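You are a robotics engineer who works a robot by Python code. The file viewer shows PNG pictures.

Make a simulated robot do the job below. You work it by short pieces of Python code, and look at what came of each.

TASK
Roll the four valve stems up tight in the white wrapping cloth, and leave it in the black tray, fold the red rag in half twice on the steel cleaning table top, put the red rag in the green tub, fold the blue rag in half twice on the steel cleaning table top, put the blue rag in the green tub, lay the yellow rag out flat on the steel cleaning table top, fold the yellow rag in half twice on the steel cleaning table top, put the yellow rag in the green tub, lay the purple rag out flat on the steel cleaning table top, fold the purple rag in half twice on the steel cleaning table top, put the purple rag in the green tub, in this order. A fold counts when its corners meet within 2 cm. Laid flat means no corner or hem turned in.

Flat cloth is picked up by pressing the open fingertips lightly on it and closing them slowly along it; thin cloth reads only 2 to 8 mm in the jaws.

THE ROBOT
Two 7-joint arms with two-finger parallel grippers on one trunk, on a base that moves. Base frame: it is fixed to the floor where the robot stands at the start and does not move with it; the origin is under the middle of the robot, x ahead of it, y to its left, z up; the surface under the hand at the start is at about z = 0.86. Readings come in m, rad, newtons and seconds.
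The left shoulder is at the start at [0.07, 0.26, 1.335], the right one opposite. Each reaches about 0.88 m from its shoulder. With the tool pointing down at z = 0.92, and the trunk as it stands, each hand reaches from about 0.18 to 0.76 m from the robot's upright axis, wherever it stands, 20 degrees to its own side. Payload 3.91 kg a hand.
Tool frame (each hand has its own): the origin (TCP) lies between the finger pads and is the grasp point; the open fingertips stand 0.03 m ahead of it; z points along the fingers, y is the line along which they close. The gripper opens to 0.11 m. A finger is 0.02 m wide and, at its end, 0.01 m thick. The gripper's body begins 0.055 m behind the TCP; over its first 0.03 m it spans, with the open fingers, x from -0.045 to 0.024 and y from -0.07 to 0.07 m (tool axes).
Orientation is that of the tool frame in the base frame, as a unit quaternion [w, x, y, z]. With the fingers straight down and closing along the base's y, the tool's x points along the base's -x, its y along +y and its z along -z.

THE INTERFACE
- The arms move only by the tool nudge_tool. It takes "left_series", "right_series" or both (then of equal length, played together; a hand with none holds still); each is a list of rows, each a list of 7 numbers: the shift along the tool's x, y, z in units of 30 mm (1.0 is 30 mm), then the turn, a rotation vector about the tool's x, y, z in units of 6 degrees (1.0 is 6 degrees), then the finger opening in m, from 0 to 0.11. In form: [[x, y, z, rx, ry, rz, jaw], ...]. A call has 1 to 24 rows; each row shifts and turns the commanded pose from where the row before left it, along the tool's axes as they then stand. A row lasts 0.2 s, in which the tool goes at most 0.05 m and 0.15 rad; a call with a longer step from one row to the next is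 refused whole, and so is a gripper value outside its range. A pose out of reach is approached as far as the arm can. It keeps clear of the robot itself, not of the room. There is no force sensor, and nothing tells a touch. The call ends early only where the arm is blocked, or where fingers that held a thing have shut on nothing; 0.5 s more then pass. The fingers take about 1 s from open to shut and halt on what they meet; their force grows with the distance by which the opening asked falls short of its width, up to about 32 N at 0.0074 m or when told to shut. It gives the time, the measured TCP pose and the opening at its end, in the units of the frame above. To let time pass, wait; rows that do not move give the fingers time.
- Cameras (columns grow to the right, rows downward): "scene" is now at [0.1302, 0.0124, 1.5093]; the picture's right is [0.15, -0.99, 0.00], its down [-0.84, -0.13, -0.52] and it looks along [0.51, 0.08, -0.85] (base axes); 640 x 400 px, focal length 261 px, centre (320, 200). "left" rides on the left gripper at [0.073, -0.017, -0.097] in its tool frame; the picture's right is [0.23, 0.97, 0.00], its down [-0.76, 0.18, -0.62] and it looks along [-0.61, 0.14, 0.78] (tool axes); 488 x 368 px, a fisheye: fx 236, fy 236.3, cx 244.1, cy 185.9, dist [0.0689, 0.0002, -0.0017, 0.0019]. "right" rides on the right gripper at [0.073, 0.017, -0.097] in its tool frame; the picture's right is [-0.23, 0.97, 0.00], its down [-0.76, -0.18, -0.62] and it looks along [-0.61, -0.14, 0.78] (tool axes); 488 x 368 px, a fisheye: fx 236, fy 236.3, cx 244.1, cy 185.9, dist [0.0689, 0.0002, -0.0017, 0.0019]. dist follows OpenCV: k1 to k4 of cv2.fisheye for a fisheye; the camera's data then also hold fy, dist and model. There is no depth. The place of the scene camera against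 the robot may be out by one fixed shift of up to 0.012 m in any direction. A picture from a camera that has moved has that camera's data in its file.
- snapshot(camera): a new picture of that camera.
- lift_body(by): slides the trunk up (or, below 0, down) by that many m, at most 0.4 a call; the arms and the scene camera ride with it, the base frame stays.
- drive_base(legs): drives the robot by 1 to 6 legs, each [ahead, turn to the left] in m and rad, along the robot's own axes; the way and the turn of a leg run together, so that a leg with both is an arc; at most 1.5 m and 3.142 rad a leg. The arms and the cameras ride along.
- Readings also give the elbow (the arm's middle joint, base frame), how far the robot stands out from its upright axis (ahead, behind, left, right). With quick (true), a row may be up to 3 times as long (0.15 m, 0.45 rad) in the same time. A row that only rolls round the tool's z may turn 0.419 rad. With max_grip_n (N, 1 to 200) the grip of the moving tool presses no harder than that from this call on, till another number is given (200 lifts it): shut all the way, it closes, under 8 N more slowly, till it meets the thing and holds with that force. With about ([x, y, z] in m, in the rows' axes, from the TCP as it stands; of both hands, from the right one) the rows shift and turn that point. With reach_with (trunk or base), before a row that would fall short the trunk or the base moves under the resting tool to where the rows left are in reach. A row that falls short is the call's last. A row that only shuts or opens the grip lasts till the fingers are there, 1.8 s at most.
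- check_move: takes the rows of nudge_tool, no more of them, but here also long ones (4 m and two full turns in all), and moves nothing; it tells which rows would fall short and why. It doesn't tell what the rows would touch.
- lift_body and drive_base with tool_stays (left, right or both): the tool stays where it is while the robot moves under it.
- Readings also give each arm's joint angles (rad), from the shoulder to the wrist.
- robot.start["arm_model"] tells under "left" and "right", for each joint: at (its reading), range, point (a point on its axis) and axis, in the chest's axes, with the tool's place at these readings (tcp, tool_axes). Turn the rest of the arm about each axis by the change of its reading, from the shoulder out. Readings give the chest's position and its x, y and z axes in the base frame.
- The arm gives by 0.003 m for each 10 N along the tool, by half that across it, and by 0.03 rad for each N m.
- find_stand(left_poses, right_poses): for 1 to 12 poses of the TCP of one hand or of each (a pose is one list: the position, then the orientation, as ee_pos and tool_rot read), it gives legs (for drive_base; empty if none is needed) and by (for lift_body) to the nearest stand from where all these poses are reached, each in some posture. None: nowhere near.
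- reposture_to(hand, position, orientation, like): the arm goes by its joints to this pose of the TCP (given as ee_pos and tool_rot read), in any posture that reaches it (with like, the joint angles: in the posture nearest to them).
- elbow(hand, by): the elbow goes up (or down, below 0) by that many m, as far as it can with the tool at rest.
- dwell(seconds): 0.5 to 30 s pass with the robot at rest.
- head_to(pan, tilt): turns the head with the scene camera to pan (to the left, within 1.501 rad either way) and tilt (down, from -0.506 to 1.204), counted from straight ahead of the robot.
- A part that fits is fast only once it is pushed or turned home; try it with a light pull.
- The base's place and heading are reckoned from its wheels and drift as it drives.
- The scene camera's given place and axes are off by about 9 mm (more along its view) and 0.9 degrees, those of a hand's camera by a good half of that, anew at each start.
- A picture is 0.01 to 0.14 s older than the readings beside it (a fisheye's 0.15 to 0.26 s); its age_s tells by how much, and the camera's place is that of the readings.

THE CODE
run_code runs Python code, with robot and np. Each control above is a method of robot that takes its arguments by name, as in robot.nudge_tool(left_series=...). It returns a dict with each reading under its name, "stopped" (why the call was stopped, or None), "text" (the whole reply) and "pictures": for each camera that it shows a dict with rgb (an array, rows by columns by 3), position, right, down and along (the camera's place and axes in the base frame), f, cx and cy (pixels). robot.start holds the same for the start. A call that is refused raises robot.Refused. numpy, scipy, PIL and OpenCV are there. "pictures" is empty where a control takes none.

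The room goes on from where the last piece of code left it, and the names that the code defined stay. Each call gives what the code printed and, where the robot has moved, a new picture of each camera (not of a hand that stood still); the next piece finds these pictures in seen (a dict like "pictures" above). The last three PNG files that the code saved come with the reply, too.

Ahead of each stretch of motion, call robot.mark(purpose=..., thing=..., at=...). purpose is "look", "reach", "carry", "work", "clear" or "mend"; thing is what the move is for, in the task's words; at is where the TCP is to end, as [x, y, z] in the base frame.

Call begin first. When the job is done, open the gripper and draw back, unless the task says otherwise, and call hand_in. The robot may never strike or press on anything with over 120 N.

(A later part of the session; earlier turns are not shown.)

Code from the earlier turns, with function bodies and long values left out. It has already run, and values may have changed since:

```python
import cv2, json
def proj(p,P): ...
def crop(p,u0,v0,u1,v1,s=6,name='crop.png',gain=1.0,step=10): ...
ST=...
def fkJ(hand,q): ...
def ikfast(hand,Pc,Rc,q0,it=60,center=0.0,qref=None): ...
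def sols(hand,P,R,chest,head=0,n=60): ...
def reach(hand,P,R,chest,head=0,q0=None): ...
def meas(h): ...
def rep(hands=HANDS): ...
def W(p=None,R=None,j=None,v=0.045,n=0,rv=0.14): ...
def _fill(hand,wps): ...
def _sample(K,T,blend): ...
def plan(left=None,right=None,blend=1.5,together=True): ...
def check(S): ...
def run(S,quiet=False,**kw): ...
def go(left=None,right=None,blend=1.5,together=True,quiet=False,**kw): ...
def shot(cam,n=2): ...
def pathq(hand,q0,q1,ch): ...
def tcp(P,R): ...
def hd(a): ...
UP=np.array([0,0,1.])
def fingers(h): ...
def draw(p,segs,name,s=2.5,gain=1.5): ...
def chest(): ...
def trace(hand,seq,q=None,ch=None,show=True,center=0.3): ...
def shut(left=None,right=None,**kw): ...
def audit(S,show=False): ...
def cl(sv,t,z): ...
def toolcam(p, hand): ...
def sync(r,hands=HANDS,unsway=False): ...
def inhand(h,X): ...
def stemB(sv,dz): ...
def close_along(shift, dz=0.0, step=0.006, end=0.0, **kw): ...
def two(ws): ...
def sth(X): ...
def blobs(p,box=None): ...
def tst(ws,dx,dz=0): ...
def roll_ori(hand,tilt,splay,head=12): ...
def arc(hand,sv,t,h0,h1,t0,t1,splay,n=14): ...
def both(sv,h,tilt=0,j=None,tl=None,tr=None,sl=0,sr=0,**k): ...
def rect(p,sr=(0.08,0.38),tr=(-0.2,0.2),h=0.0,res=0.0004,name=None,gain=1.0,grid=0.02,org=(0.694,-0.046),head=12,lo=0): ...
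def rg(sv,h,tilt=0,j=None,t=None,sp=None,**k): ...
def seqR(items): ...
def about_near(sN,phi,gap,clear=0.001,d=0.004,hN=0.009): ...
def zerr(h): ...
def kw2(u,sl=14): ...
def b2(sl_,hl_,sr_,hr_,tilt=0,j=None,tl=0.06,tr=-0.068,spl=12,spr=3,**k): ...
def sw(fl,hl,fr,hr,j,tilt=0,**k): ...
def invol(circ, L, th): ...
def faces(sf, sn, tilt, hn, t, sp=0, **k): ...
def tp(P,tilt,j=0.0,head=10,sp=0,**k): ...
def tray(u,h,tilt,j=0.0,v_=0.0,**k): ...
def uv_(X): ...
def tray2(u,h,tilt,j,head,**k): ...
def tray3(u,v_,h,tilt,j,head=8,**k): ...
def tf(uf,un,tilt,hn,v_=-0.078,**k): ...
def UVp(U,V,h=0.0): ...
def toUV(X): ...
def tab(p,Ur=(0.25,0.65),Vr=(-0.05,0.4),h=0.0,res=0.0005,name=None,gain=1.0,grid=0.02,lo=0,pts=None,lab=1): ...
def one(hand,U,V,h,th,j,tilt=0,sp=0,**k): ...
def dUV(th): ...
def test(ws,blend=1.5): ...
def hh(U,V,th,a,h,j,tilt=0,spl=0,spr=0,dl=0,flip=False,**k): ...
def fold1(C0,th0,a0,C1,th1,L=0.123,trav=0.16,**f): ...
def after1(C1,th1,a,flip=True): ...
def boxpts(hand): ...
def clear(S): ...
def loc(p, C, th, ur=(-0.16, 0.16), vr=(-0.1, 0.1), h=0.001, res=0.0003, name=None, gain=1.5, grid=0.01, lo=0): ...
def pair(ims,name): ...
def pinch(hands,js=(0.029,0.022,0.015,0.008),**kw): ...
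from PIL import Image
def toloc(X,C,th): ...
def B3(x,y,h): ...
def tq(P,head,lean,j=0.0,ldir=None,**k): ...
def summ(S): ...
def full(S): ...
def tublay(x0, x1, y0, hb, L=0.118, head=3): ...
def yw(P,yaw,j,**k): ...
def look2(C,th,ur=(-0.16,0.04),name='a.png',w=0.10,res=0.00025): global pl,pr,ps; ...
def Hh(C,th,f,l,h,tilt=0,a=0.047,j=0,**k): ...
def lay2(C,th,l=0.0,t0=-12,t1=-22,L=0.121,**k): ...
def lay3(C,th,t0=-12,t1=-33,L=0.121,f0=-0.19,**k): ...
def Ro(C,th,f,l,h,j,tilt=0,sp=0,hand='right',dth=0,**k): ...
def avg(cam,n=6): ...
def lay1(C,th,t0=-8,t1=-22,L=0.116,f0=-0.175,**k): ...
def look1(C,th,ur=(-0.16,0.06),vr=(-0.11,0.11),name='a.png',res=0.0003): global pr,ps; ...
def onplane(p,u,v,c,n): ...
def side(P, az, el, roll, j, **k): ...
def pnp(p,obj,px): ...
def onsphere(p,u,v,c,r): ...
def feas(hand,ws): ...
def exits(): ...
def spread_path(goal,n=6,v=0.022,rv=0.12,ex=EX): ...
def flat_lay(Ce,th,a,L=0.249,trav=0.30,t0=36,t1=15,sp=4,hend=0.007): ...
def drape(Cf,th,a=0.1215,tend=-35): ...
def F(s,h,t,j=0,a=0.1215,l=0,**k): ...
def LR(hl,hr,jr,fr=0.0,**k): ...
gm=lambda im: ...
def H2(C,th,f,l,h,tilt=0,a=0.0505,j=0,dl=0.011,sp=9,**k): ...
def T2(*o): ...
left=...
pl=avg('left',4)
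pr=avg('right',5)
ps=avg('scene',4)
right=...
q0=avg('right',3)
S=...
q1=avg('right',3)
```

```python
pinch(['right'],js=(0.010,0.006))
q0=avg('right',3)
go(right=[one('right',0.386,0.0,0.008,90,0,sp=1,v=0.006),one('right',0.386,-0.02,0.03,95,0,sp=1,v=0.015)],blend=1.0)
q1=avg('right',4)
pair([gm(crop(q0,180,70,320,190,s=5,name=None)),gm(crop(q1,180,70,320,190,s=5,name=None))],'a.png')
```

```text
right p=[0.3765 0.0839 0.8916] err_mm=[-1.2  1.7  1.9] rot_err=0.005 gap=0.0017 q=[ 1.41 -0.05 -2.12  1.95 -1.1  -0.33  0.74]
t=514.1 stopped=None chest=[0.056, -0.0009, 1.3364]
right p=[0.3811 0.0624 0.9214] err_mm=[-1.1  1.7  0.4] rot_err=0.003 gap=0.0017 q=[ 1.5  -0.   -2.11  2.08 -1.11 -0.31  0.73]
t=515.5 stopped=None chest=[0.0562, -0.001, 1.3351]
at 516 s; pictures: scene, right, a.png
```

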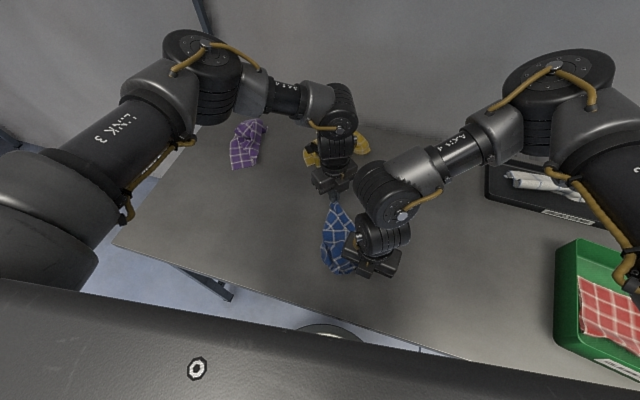

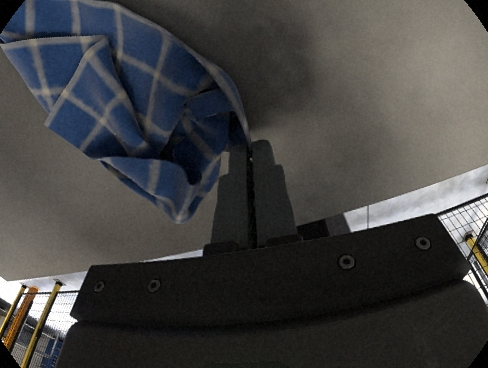

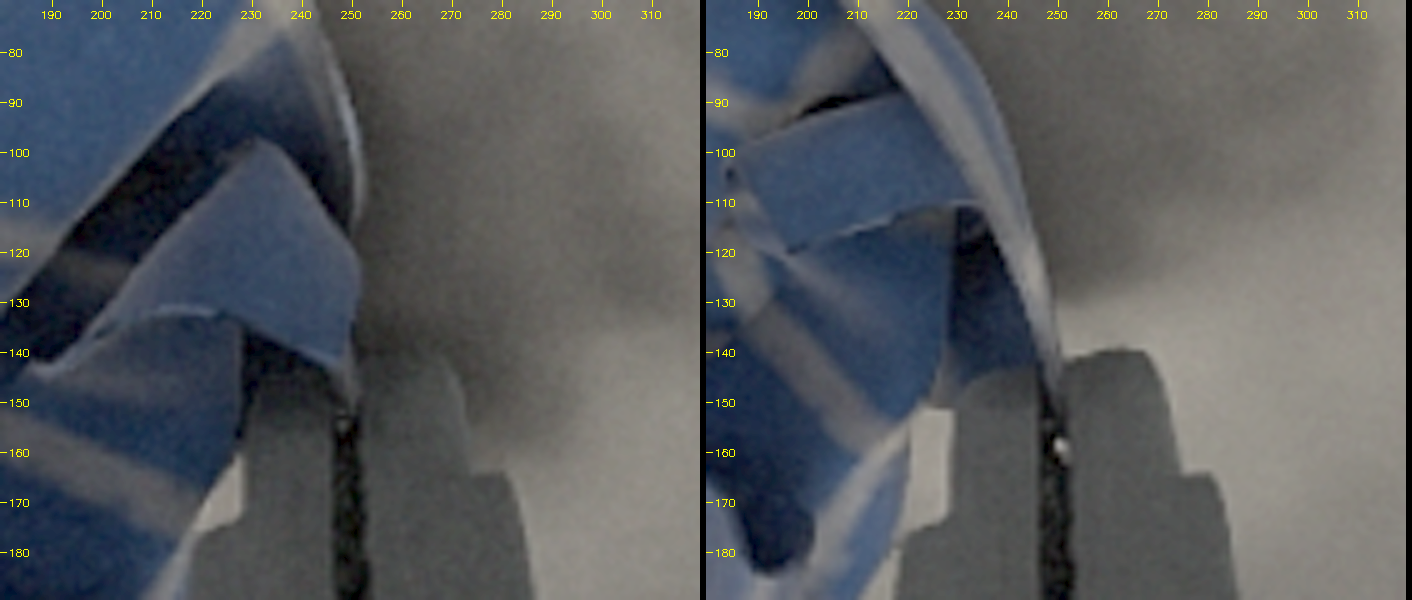

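```python
th1=-30.0;Cf=np.array([0.53,-0.02]);d1=dUV(th1);a1=0.118
def G(s,h,t=0,j=0,a=None,l=0,th=None,**k):
    return hh(*(Cf+s*d1+l*dUV(th1+90)),th1 if th is None else th,a1 if a is None else a,h,j,tilt=t,flip=True,**k)
w0=(one('left',0.57,0.095,0.09,-32,0,sp=2,v=0.025),one('right',0.40,-0.04,0.09,112,0,v=0.025))
ws=[w0,G(-0.025,0.20,a=0.112,th=-35,v=0.035),G(0.015,0.29,a=0.118,v=0.025)]
S=plan(**two(ws));full(S);print(clear(S))
print([round(np.linalg.norm((l[0]+0.03*l[1][:,2])-(r[0]+0.03*r[1][:,2])),3) for l,r in zip(S['left'],S['right'])])
run(S)
pl=avg('left',3);pr=avg('right',3);ps=avg('scene',3)
crop(ps,260,110,460,290,s=5,name='a.png',gain=1.5,step=20);
```

```text
left 13 min [ 1.48 -0.18 -2.17  1.24 -1.1   0.06  0.44] max [ 2.08  0.02 -2.01  1.43 -1.07  0.69  0.56] step 0.07 err 0.0000
right 13 min [ 1.52  0.01 -2.12  2.1  -1.1  -0.3  -0.37] max [ 2.2   0.42 -1.97  2.37 -1.04  0.33  0.7 ] step 0.15 err 0.0000
every row is in reach
[0.102 0.101 0.095 0.088 0.083 0.08  0.08  0.082 0.083 0.086 0.089 0.092 0.093]
[np.float64(0.218), np.float64(0.218), np.float64(0.217), np.float64(0.218), np.float64(0.219), np.float64(0.221), np.float64(0.222), np.float64(0.224), np.float64(0.227), np.float64(0.229), np.float64(0.232), np.float64(0.235), np.float64(0.236)]
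left p=[0.5956 0.1853 1.1817] err_mm=[ 1.  -0.   0.7] rot_err=0.003 gap=0.0031 q=[ 2.02 -0.16 -2.04  1.18 -1.23  0.61  0.46]
right p=[ 0.4757 -0.0177  1.1814] err_mm=[-0.9  1.4  0.4] rot_err=0.005 gap=0.0017 q=[ 2.13  0.44 -1.86  2.34 -1.19  0.33 -0.36]
t=518.7 stopped=None chest=[0.0563, -0.0013, 1.3354]
at 519 s; pictures: scene, right, left, a.png
```

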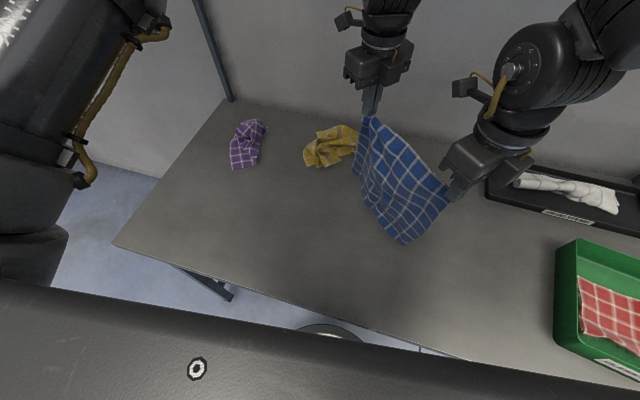

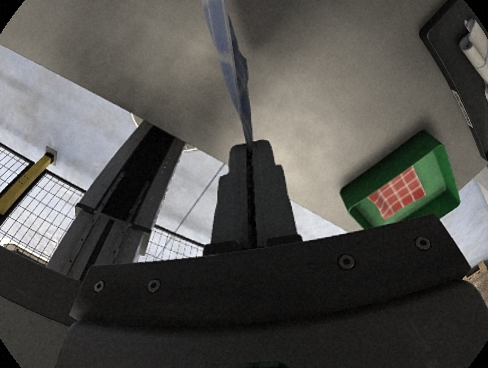

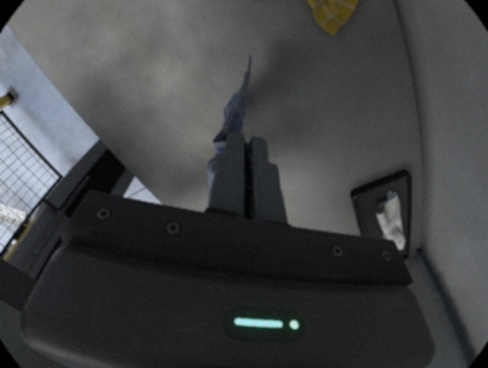

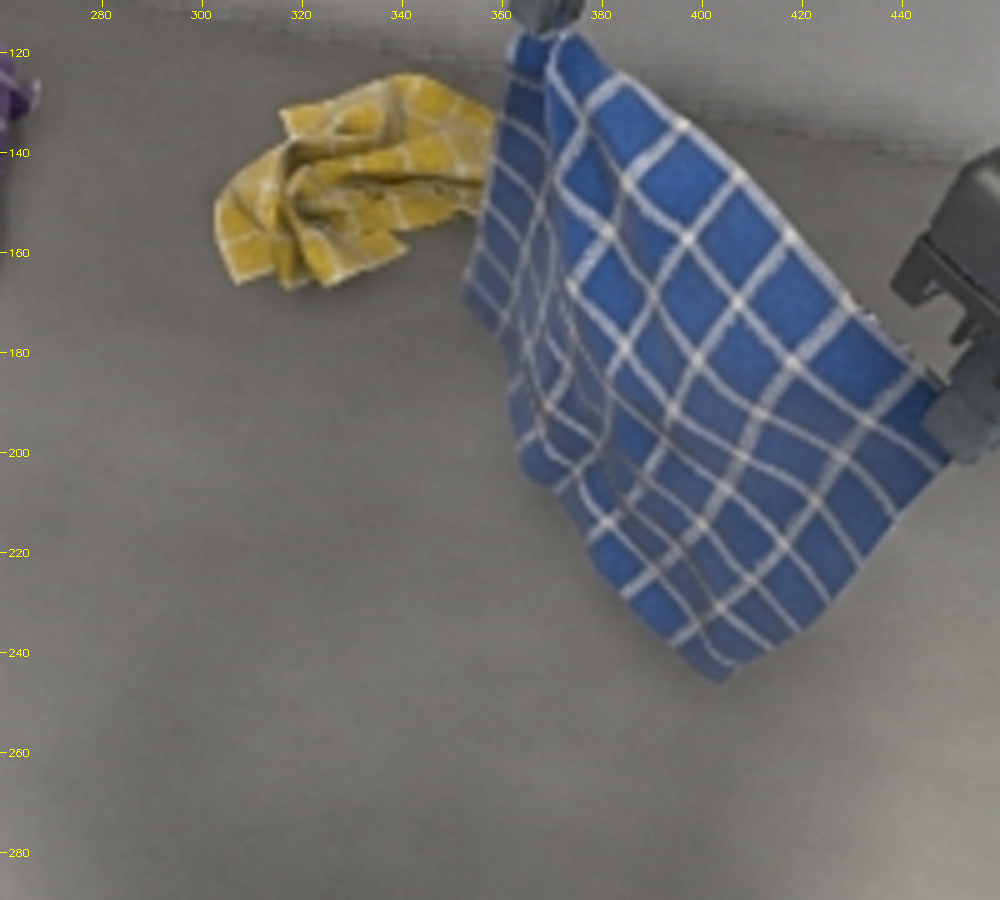

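```python
def vert(p,C,th,lr=(-0.17,0.17),hr=(0,0.32),res=0.0004,gain=1.6,name=None):
    ls=np.arange(lr[1],lr[0],-res);hs=np.arange(hr[1],hr[0],-res);Hg,Lg=np.meshgrid(hs,ls,indexing='ij')
    X=UVp(*C)+Hg[...,None]*UP+Lg[...,None]*hd(th+90)
    uv=proj(p,X).astype(np.float32);im=np.clip(cv2.remap(np.ascontiguousarray(p['rgb']),uv[...,0],uv[...,1],cv2.INTER_CUBIC)*gain,0,255).astype(np.uint8);ov=im.copy()
    for a in np.arange(np.ceil(hr[0]/0.02)*0.02,hr[1],0.02): r=int((hr[1]-a)/res);cv2.line(ov,(0,r),(im.shape[1],r),(0,255,255),1)
    for a in np.arange(np.ceil(lr[0]/0.02)*0.02,lr[1],0.02): r=int((lr[1]-a)/res);cv2.line(ov,(r,0),(r,im.shape[0]),(0,255,255),1)
    im=cv2.addWeighted(ov,0.15,im,0.85,0)
    for a in np.arange(np.ceil(hr[0]/0.02)*0.02,hr[1],0.02): cv2.putText(im,'%d'%round(a*1000),(2,int((hr[1]-a)/res)+4),0,0.4,(255,60,0),1)
    for a in np.arange(np.ceil(lr[0]/0.02)*0.02,lr[1],0.02): cv2.putText(im,'%d'%round(a*1000),(int((lr[1]-a)/res)-12,12),0,0.4,(255,60,0),1)
    if name: Image.fromarray(im).save(name)
    return im
ps=avg('scene',8);vert(ps,Cf+0.015*d1,th1,hr=(-0.02,0.33),name='a.png');
pl=avg('left',6);print('BL',T2((pl,251,55),(ps,352,168)))
pair([gm(crop(pl,190,40,300,220,s=4,name=None)),gm(crop(pr,190,0,300,180,s=4,name=None))],'b.png')
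```

```text
BL (array([0.6425, 0.0778, 0.0781]), [np.float64(0.0012), np.float64(0.0012)])
at 521 s; pictures: a.png, b.png
```

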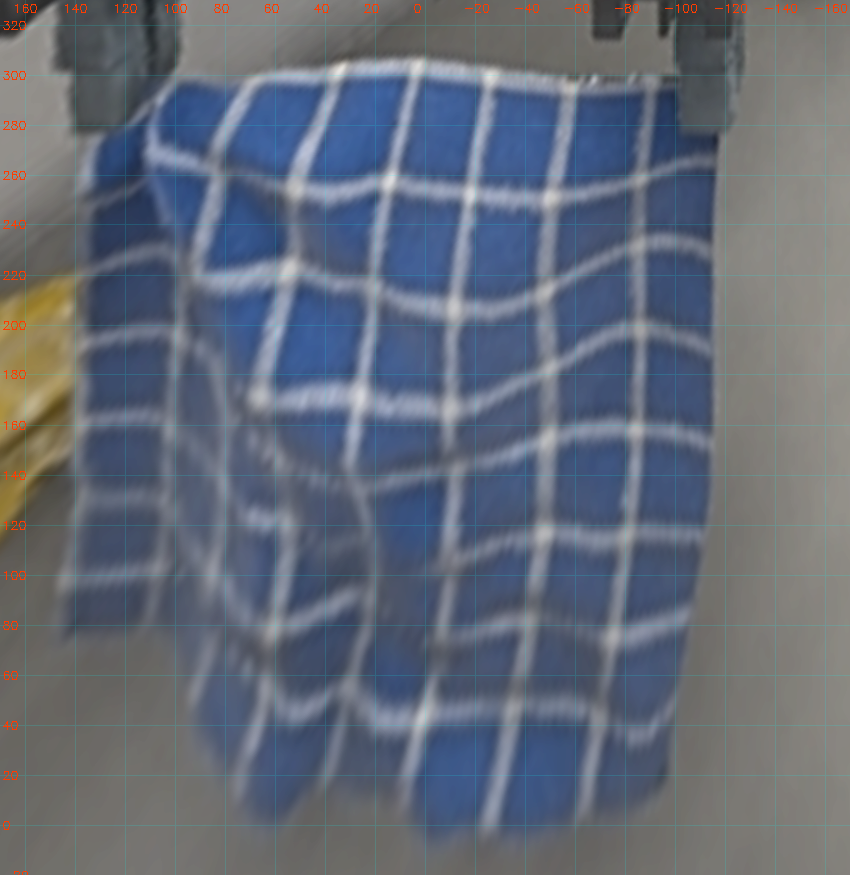

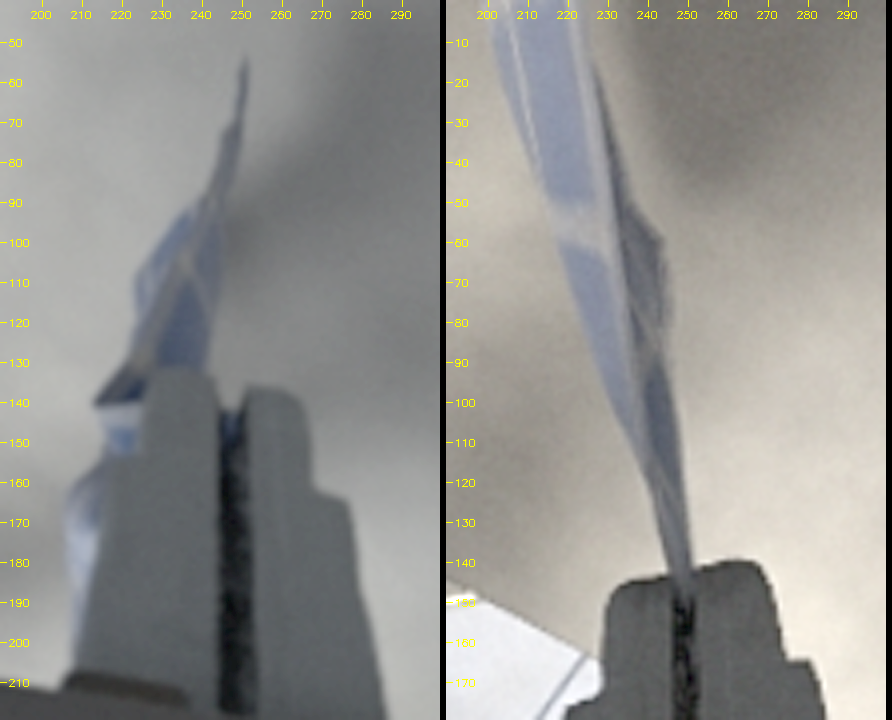

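```python
def G2(s,h,t=0,j=0,dh=-0.022,ds=0.0,a=0.119,l=0,**k):
    return (G(s+ds,h+dh,t,j,a=a,l=l,**k)[0],G(s,h,t,j,a=a,l=l,**k)[1])
ws=[G2(0.072,0.285,18,v=0.025),G2(0.05,0.252,17,v=0.018),G2(-0.005,0.222,13,v=0.022),G2(-0.085,0.155,7,v=0.025),G2(-0.128,0.118,3,dh=-0.02,v=0.018)]
S=plan(**two(ws));full(S);print(clear(S).min())
robot.mark(purpose='work',thing='blue rag',at=list(ws[-1][1]['p']))
run(S)
look2(Cf,th1,ur=(-0.16,0.08),w=0.16,res=0.0004)
```

```text
left 16 min [ 1.67 -0.15 -2.11  1.25 -1.08 -0.05  0.56] max [ 2.05  0.22 -1.91  1.83 -1.01  0.61  0.69] step 0.17 err 0.0000
right 16 min [ 1.78 -0.15 -2.15  2.33 -1.14 -0.19 -0.37] max [ 2.28  0.4  -1.99  2.42 -1.08  0.31  0.13] step 0.08 err 0.0000
every row is in reach
0.093
left p=[0.4703 0.2587 0.9892] err_mm=[0.4 0.2 0.2] rot_err=0.005 gap=0.0031 q=[ 1.71  0.21 -2.1   1.84 -1.01 -0.03  0.71]
right p=[0.349  0.0538 1.009 ] err_mm=[-1.9  1.4  0. ] rot_err=0.004 gap=0.0017 q=[ 1.78 -0.16 -2.06  2.33 -1.1  -0.19  0.14]
t=524.7 stopped=None chest=[0.0562, -0.0012, 1.3341]
at 525 s; pictures: scene, right, left, a.png
```

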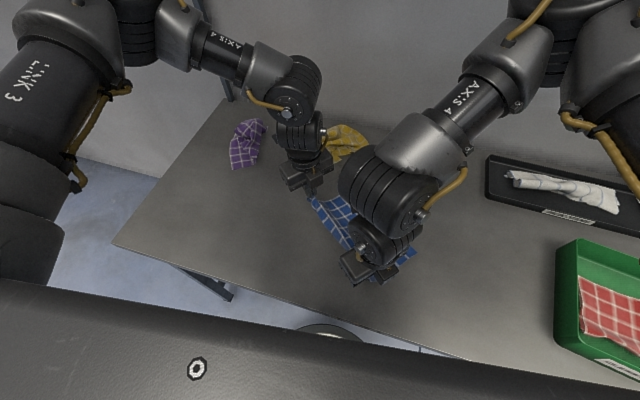

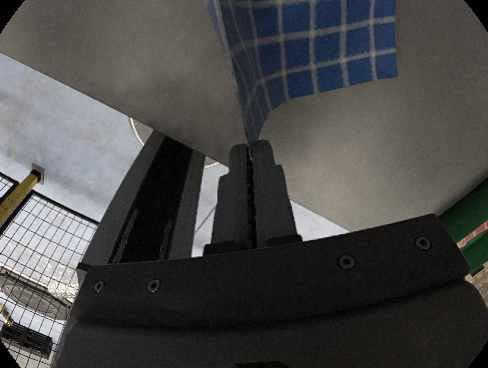

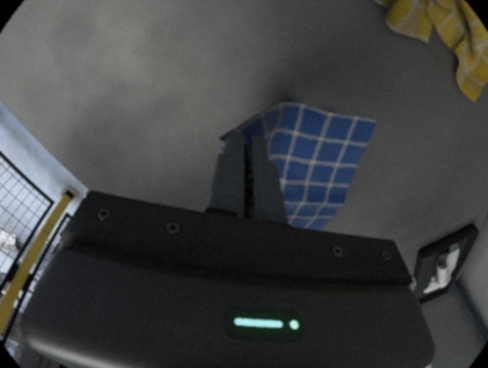

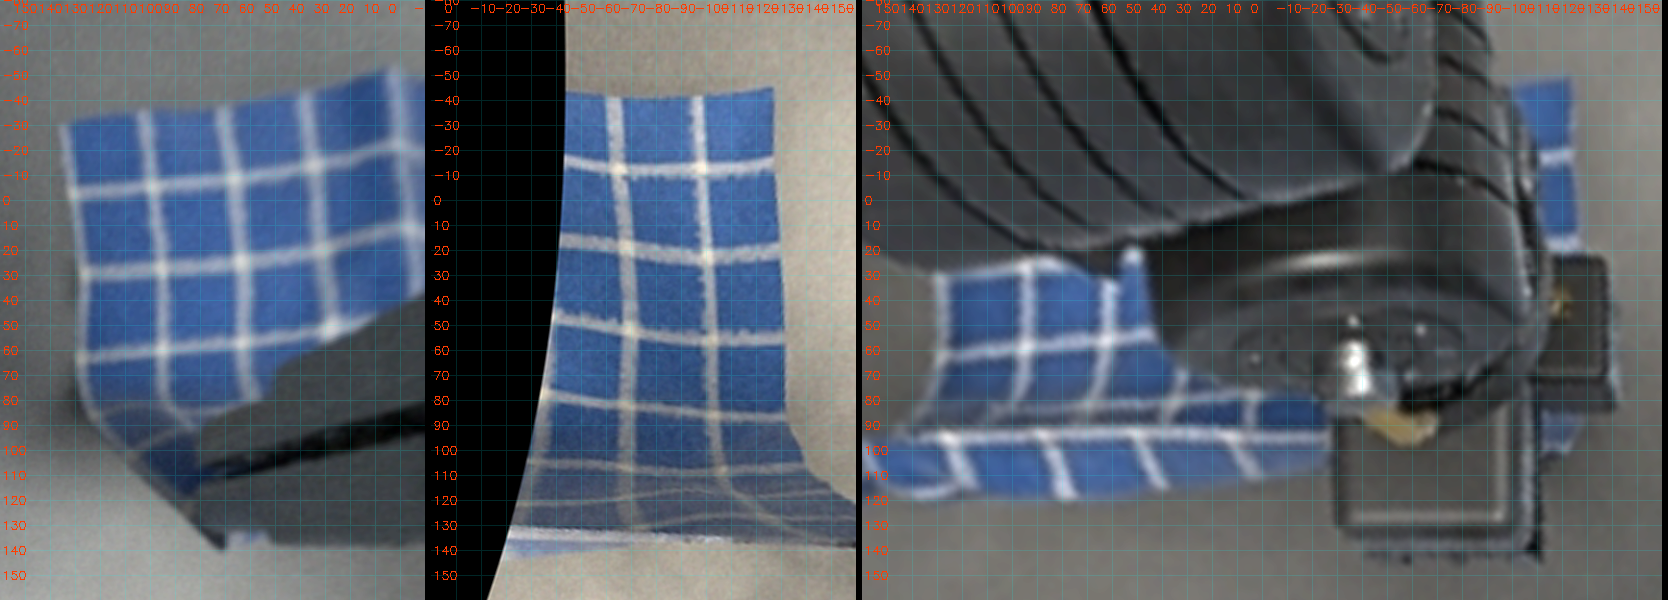

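```python
ws=[G2(-0.085,0.113,0,dh=-0.016,ds=-0.012,v=0.02),G2(-0.03,0.07,-4,dh=-0.008,ds=-0.025,v=0.022),G2(0.012,0.028,-7,dh=0.0,ds=-0.033,v=0.018)]
S=plan(**two(ws));full(S);run(S)
look2(Cf,th1,ur=(-0.12,0.08),w=0.16,res=0.0004)
pair([gm(crop(pl,130,60,390,260,s=3,name=None,step=20)),gm(crop(pr,120,20,380,220,s=3,name=None,step=20))],'h.png')
```

```text
left 11 min [ 1.49 -0.22 -2.16  0.94 -1.17 -0.03  0.34] max [ 1.68  0.2  -2.05  1.81 -1.06  0.3   0.69] step 0.11 err 0.0000
right 11 min [ 1.46 -0.13 -2.11  2.04 -1.08 -0.24 -0.75] max [ 1.78  0.46 -2.04  2.33 -1.05 -0.19  0.1 ] step 0.11 err 0.0000
every row is in reach
left p=[0.5674 0.2019 0.9191] err_mm=[ 0.3 -0.5  0.3] rot_err=0.006 gap=0.0031 q=[ 1.49 -0.22 -2.18  0.96 -1.14  0.3   0.36]
right p=[ 0.4755 -0.0195  0.9187] err_mm=[-1.1  0.8 -0.1] rot_err=0.002 gap=0.0017 q=[ 1.53  0.41 -2.16  2.04 -0.94 -0.22 -0.73]
t=527.4 stopped=None chest=[0.0562, -0.0012, 1.3364]
at 527 s; pictures: scene, right, left, a.png, h.png
```

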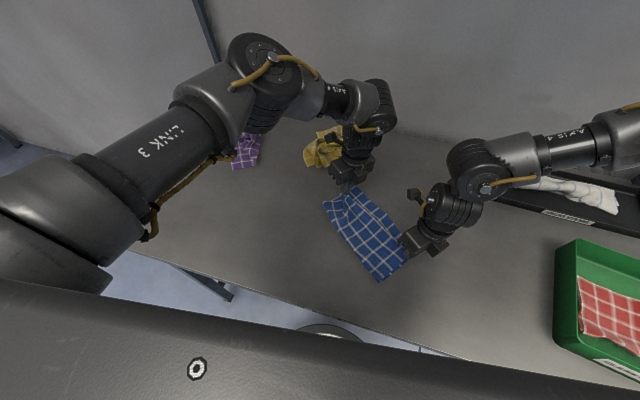

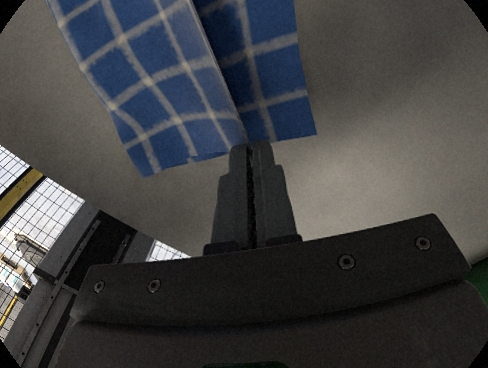

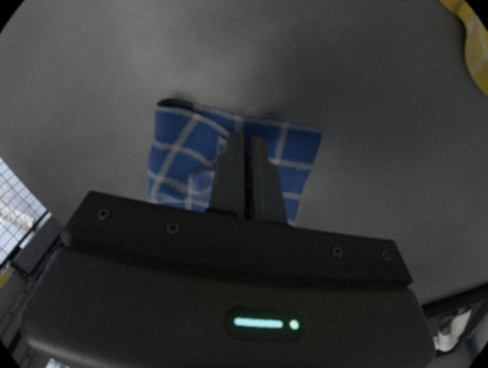

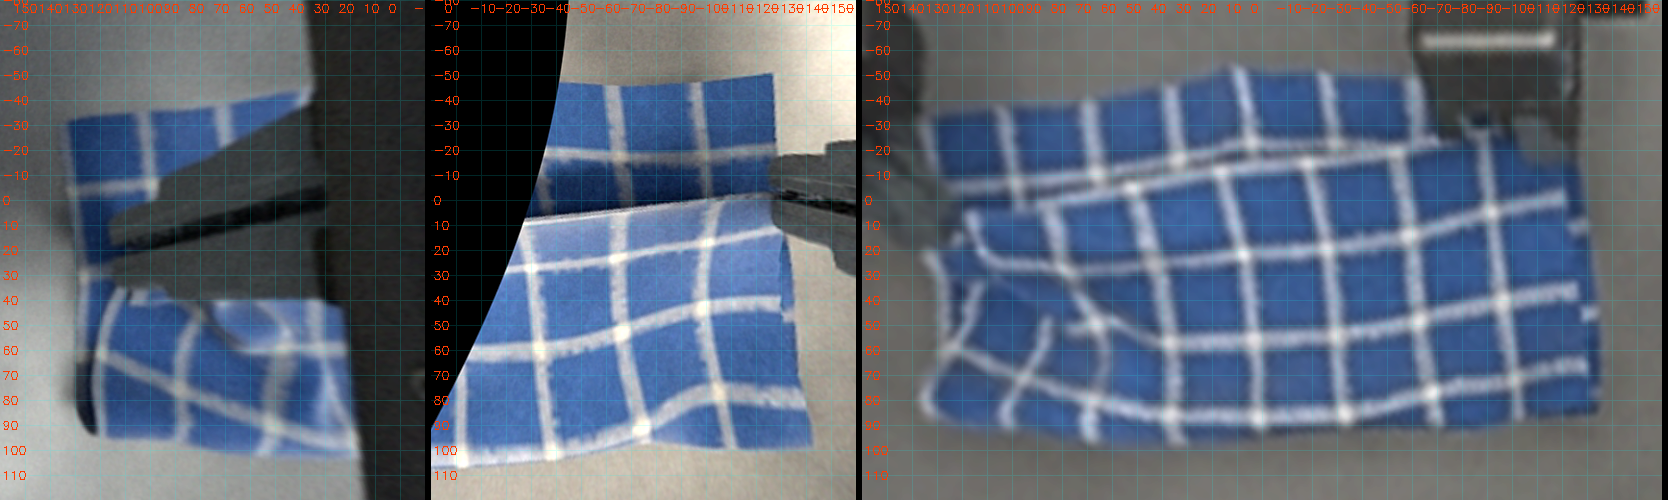

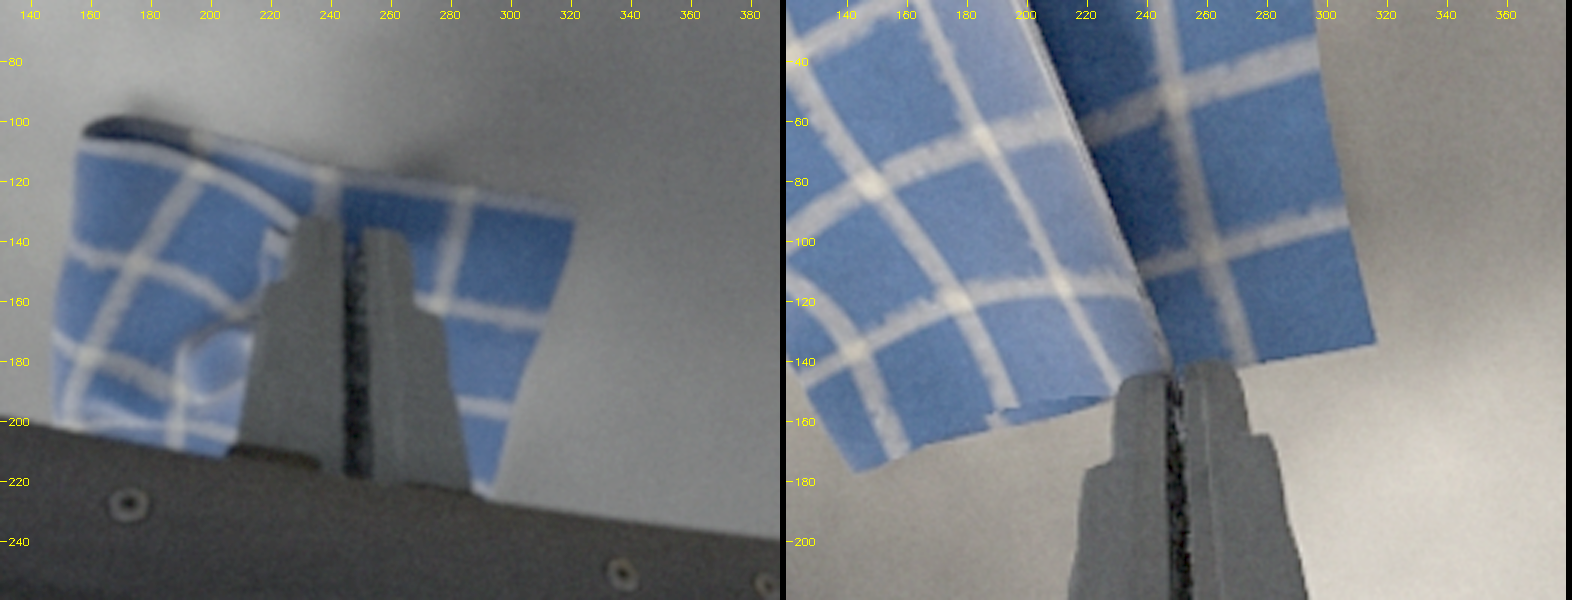

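```python
ws=[G2(0.028,0.016,-7,dh=0.002,ds=-0.040,a=0.1205,l=0.0005,v=0.012),G2(0.038,0.007,-7,dh=0.002,ds=-0.043,a=0.121,l=0.001,v=0.008)]
S=plan(**two(ws),blend=1.2);full(S);run(S)
look2(Cf,th1,ur=(-0.12,0.08),w=0.16,res=0.0004)
pl=avg('left',6)
pair([gm(crop(pl,130,60,330,230,s=4.5,name=None,step=20)),gm(crop(pr,120,60,340,220,s=3.5,name=None,step=20))],'h.png')
```

```text
left 5 min [ 1.43 -0.32 -2.28  0.73 -1.16  0.3   0.28] max [ 1.47 -0.23 -2.17  0.91 -1.12  0.41  0.33] step 0.06 err 0.0000
right 5 min [ 1.39  0.46 -2.05  1.94 -1.05 -0.23 -0.89] max [ 1.46  0.51 -2.01  2.02 -1.03 -0.23 -0.77] step 0.04 err 0.0000
every row is in reach
left p=[0.5829 0.1962 0.9002] err_mm=[ 0.5 -0.8  0.4] rot_err=0.005 gap=0.0031 q=[ 1.41 -0.3  -2.21  0.71 -1.17  0.35  0.24]
right p=[ 0.4978 -0.0327  0.8979] err_mm=[-0.9  1.4  0.1] rot_err=0.001 gap=0.0017 q=[ 1.5   0.46 -2.18  1.96 -0.9  -0.2  -0.84]
t=528.7 stopped=None chest=[0.0565, -0.0015, 1.3354]
at 529 s; pictures: scene, right, left, a.png, h.png
```

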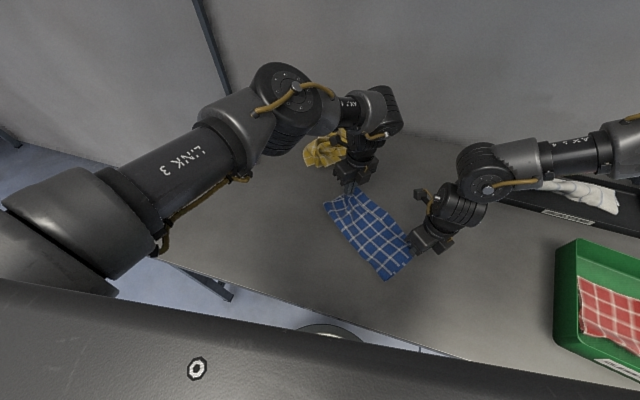

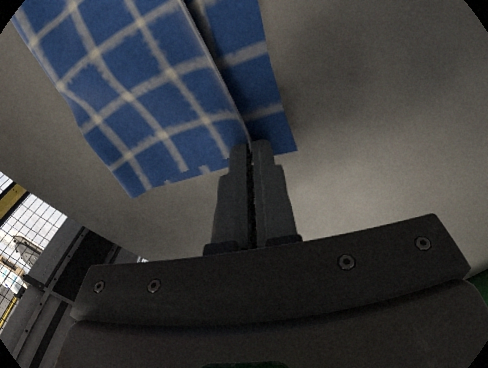

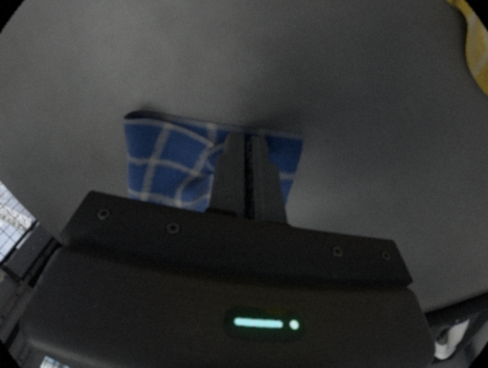

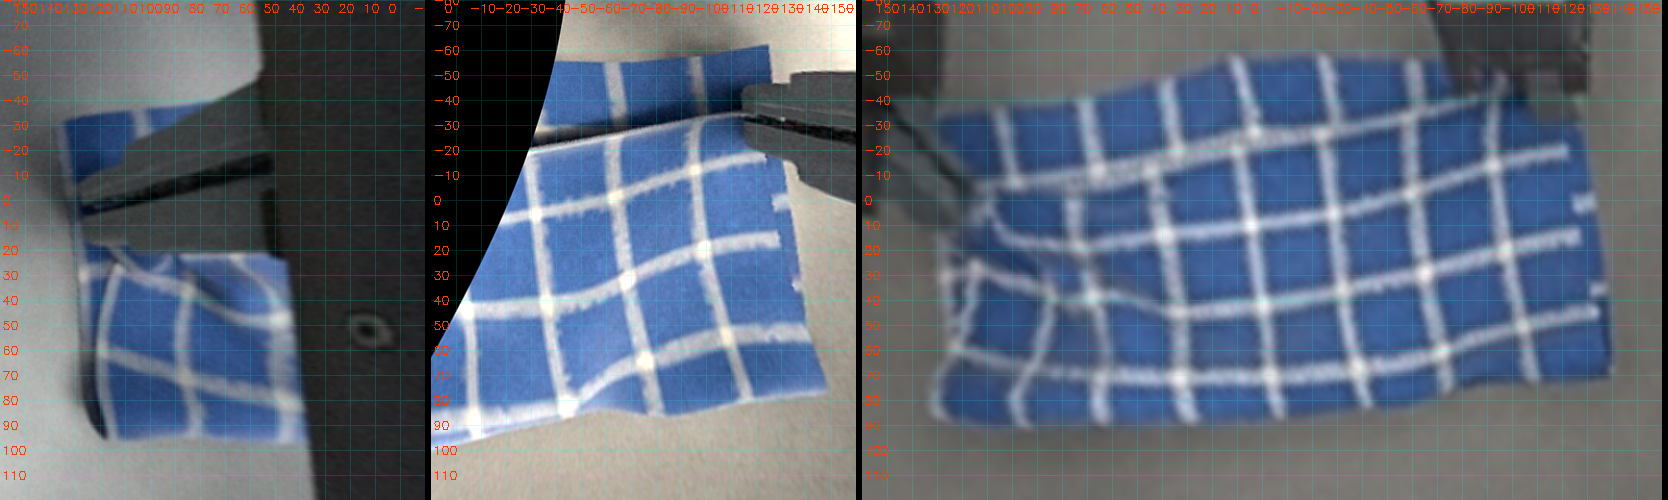

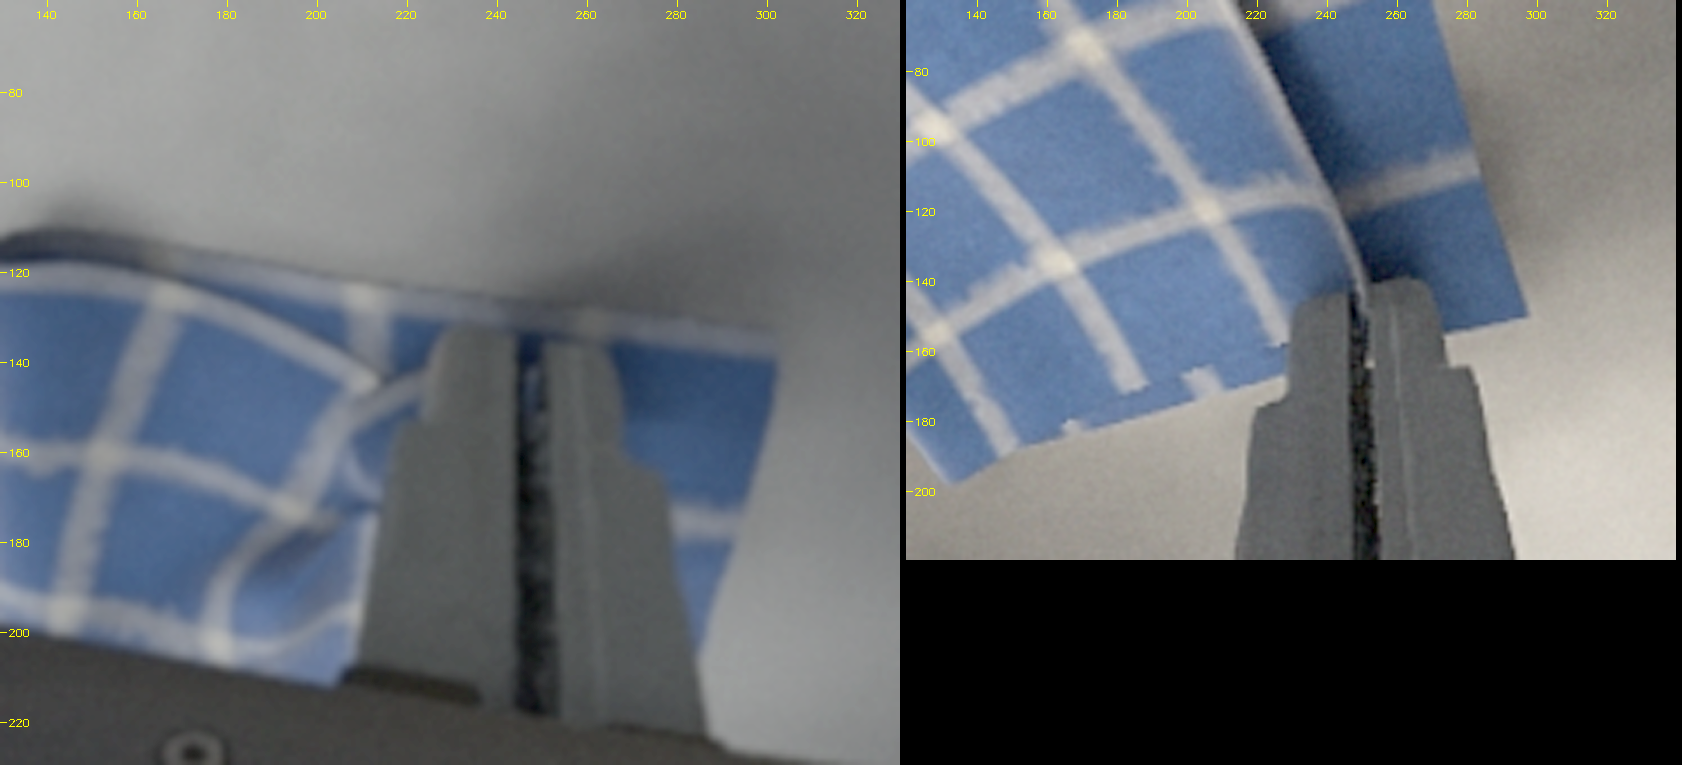

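```python
robot.mark(purpose='mend',thing='blue rag',at=list(G(0.0,0.035,0)[0]['p']))
left=[G(0.0,0.009,-4,0.014,a=0.122,n=2)[0],G(0.007,0.010,0,0.028,a=0.122,n=2)[0],G(0.007,0.036,0,0.028,a=0.124,v=0.02)[0]]
S=plan(left,blend=1.0);full(S);run(S)
pl=avg('left',8);ps=avg('scene',6);pr=avg('right',3)
pair([loc(pl,Cf,th1,ur=(-0.11,0.07),vr=(0.0,0.16),res=0.00025,gain=1.9),loc(ps,Cf,th1,ur=(-0.11,0.07),vr=(-0.08,0.16),res=0.00025,gain=1.7)],'a.png')
Image.fromarray(gm(crop(pl,140,70,320,220,s=6,name=None,step=10))).save('h.png')
```

```text
left 7 min [ 1.41 -0.3  -2.23  0.74 -1.15  0.14  0.25] max [ 1.46 -0.17 -2.02  0.95 -1.14  0.37  0.3 ] step 0.06 err 0.0000
every row is in reach
left p=[0.5913 0.195  0.9272] err_mm=[0.7 0.5 0.2] rot_err=0.006 gap=0.0275 q=[ 1.48 -0.17 -2.07  0.97 -1.11  0.18  0.33]
t=530.5 stopped=None chest=[0.0562, -0.0011, 1.3355]
at 531 s; pictures: scene, left, a.png, h.png
```

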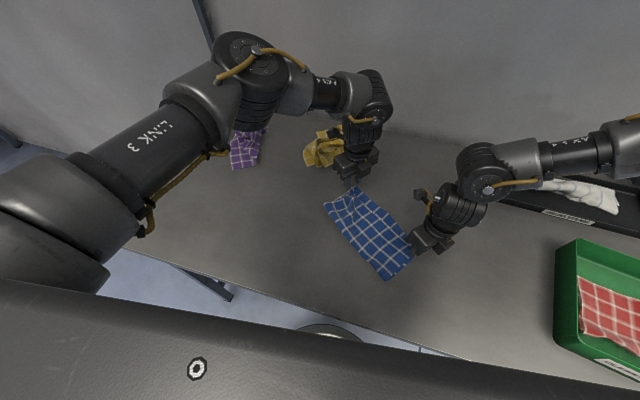

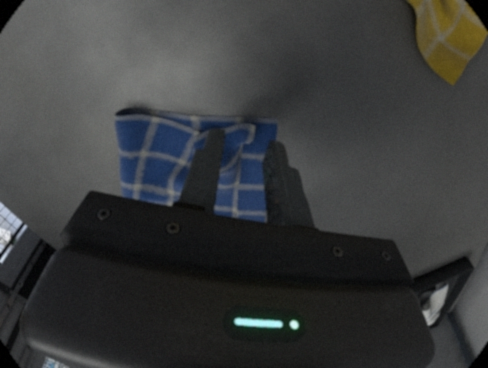

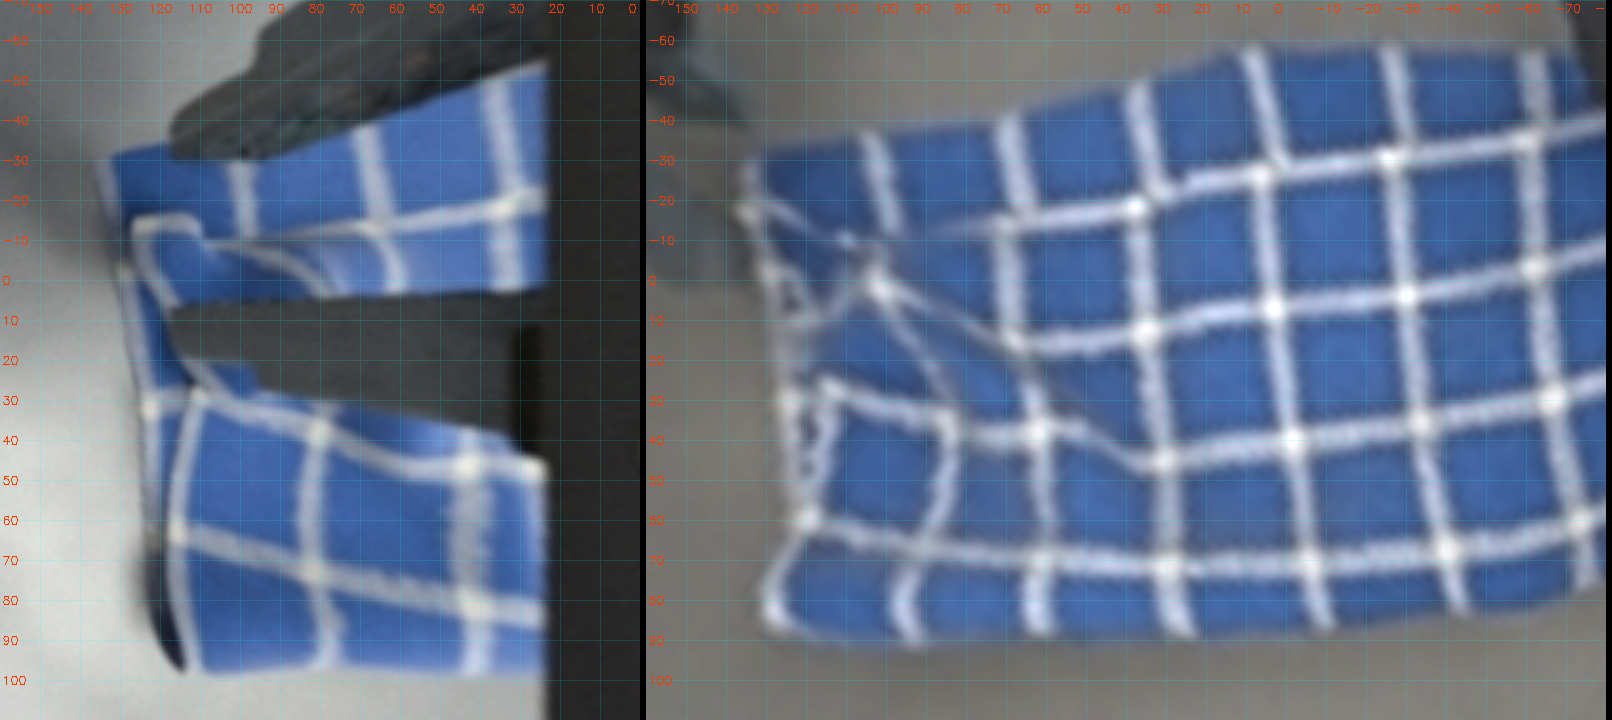

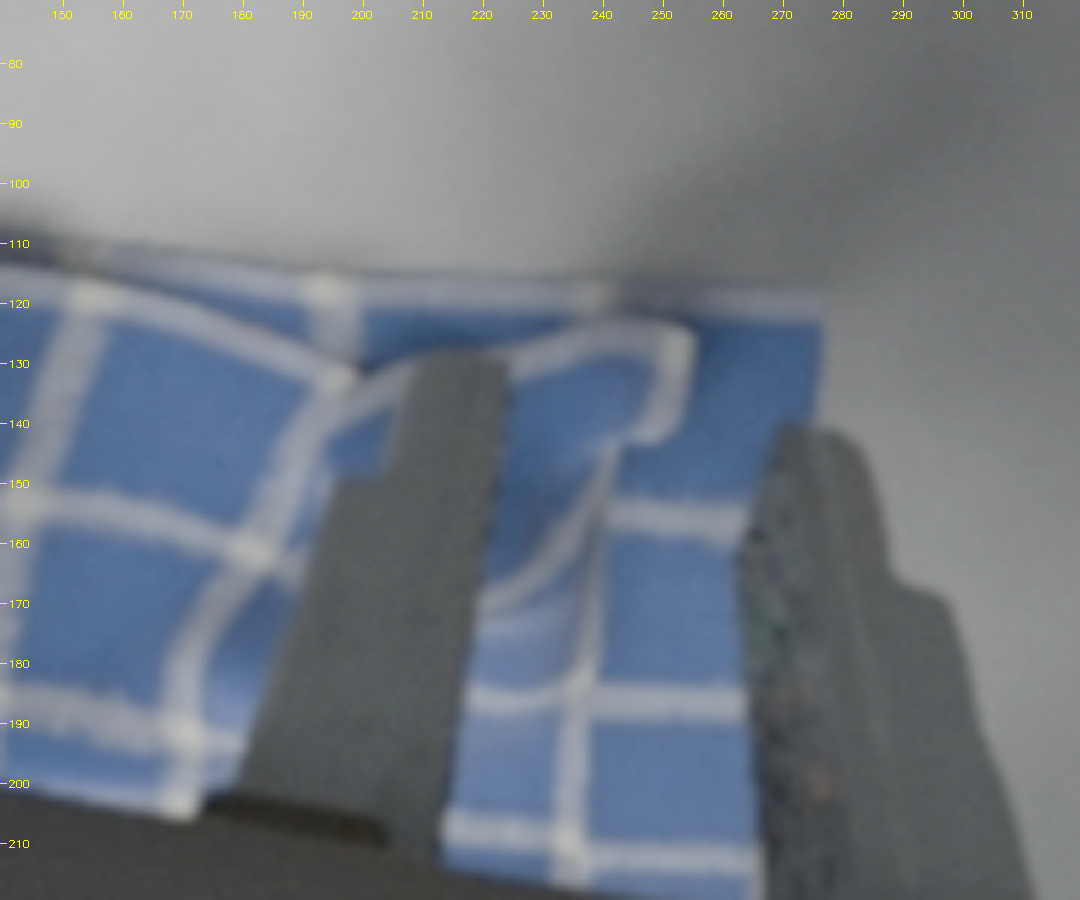

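```python
def scoopL(sr,l,j,h,t=4,**k):
    return Ro(Cf,th1,sr+j/2,l,h,j,tilt=t,hand='left',**k)
left=[scoopL(-0.008,0.121,0.03,0.012,v=0.015),scoopL(-0.008,0.121,0.03,0.0017,v=0.007)]
S=plan(left,blend=1.0);run(S)
p0=avg('left',3)
S={'left':[(w['p'],w['R'],w['j']) for w in [scoopL(-0.008,0.121,j,0.0008+0.03*j) for j in (0.025,0.020,0.015,0.011)]]}
run(S)
p1=avg('left',4)
pair([gm(crop(p0,180,90,320,200,s=5,name=None)),gm(crop(p1,180,90,320,200,s=5,name=None))],'a.png')
```

```text
left p=[0.5884 0.1929 0.8941] err_mm=[ 1.1 -0.1  1.5] rot_err=0.004 gap=0.0306 q=[ 1.42 -0.13 -2.06  1.01 -1.02  0.08  0.33]
t=531.7 stopped=None chest=[0.0564, -0.0015, 1.3355]
left p=[0.58   0.1976 0.8935] err_mm=[ 0.9 -0.1  1.4] rot_err=0.004 gap=0.0105 q=[ 1.42 -0.1  -2.05  1.07 -1.02  0.06  0.35]
t=533.5 stopped=None chest=[0.0561, -0.0015, 1.3355]
at 534 s; pictures: scene, left, a.png
```

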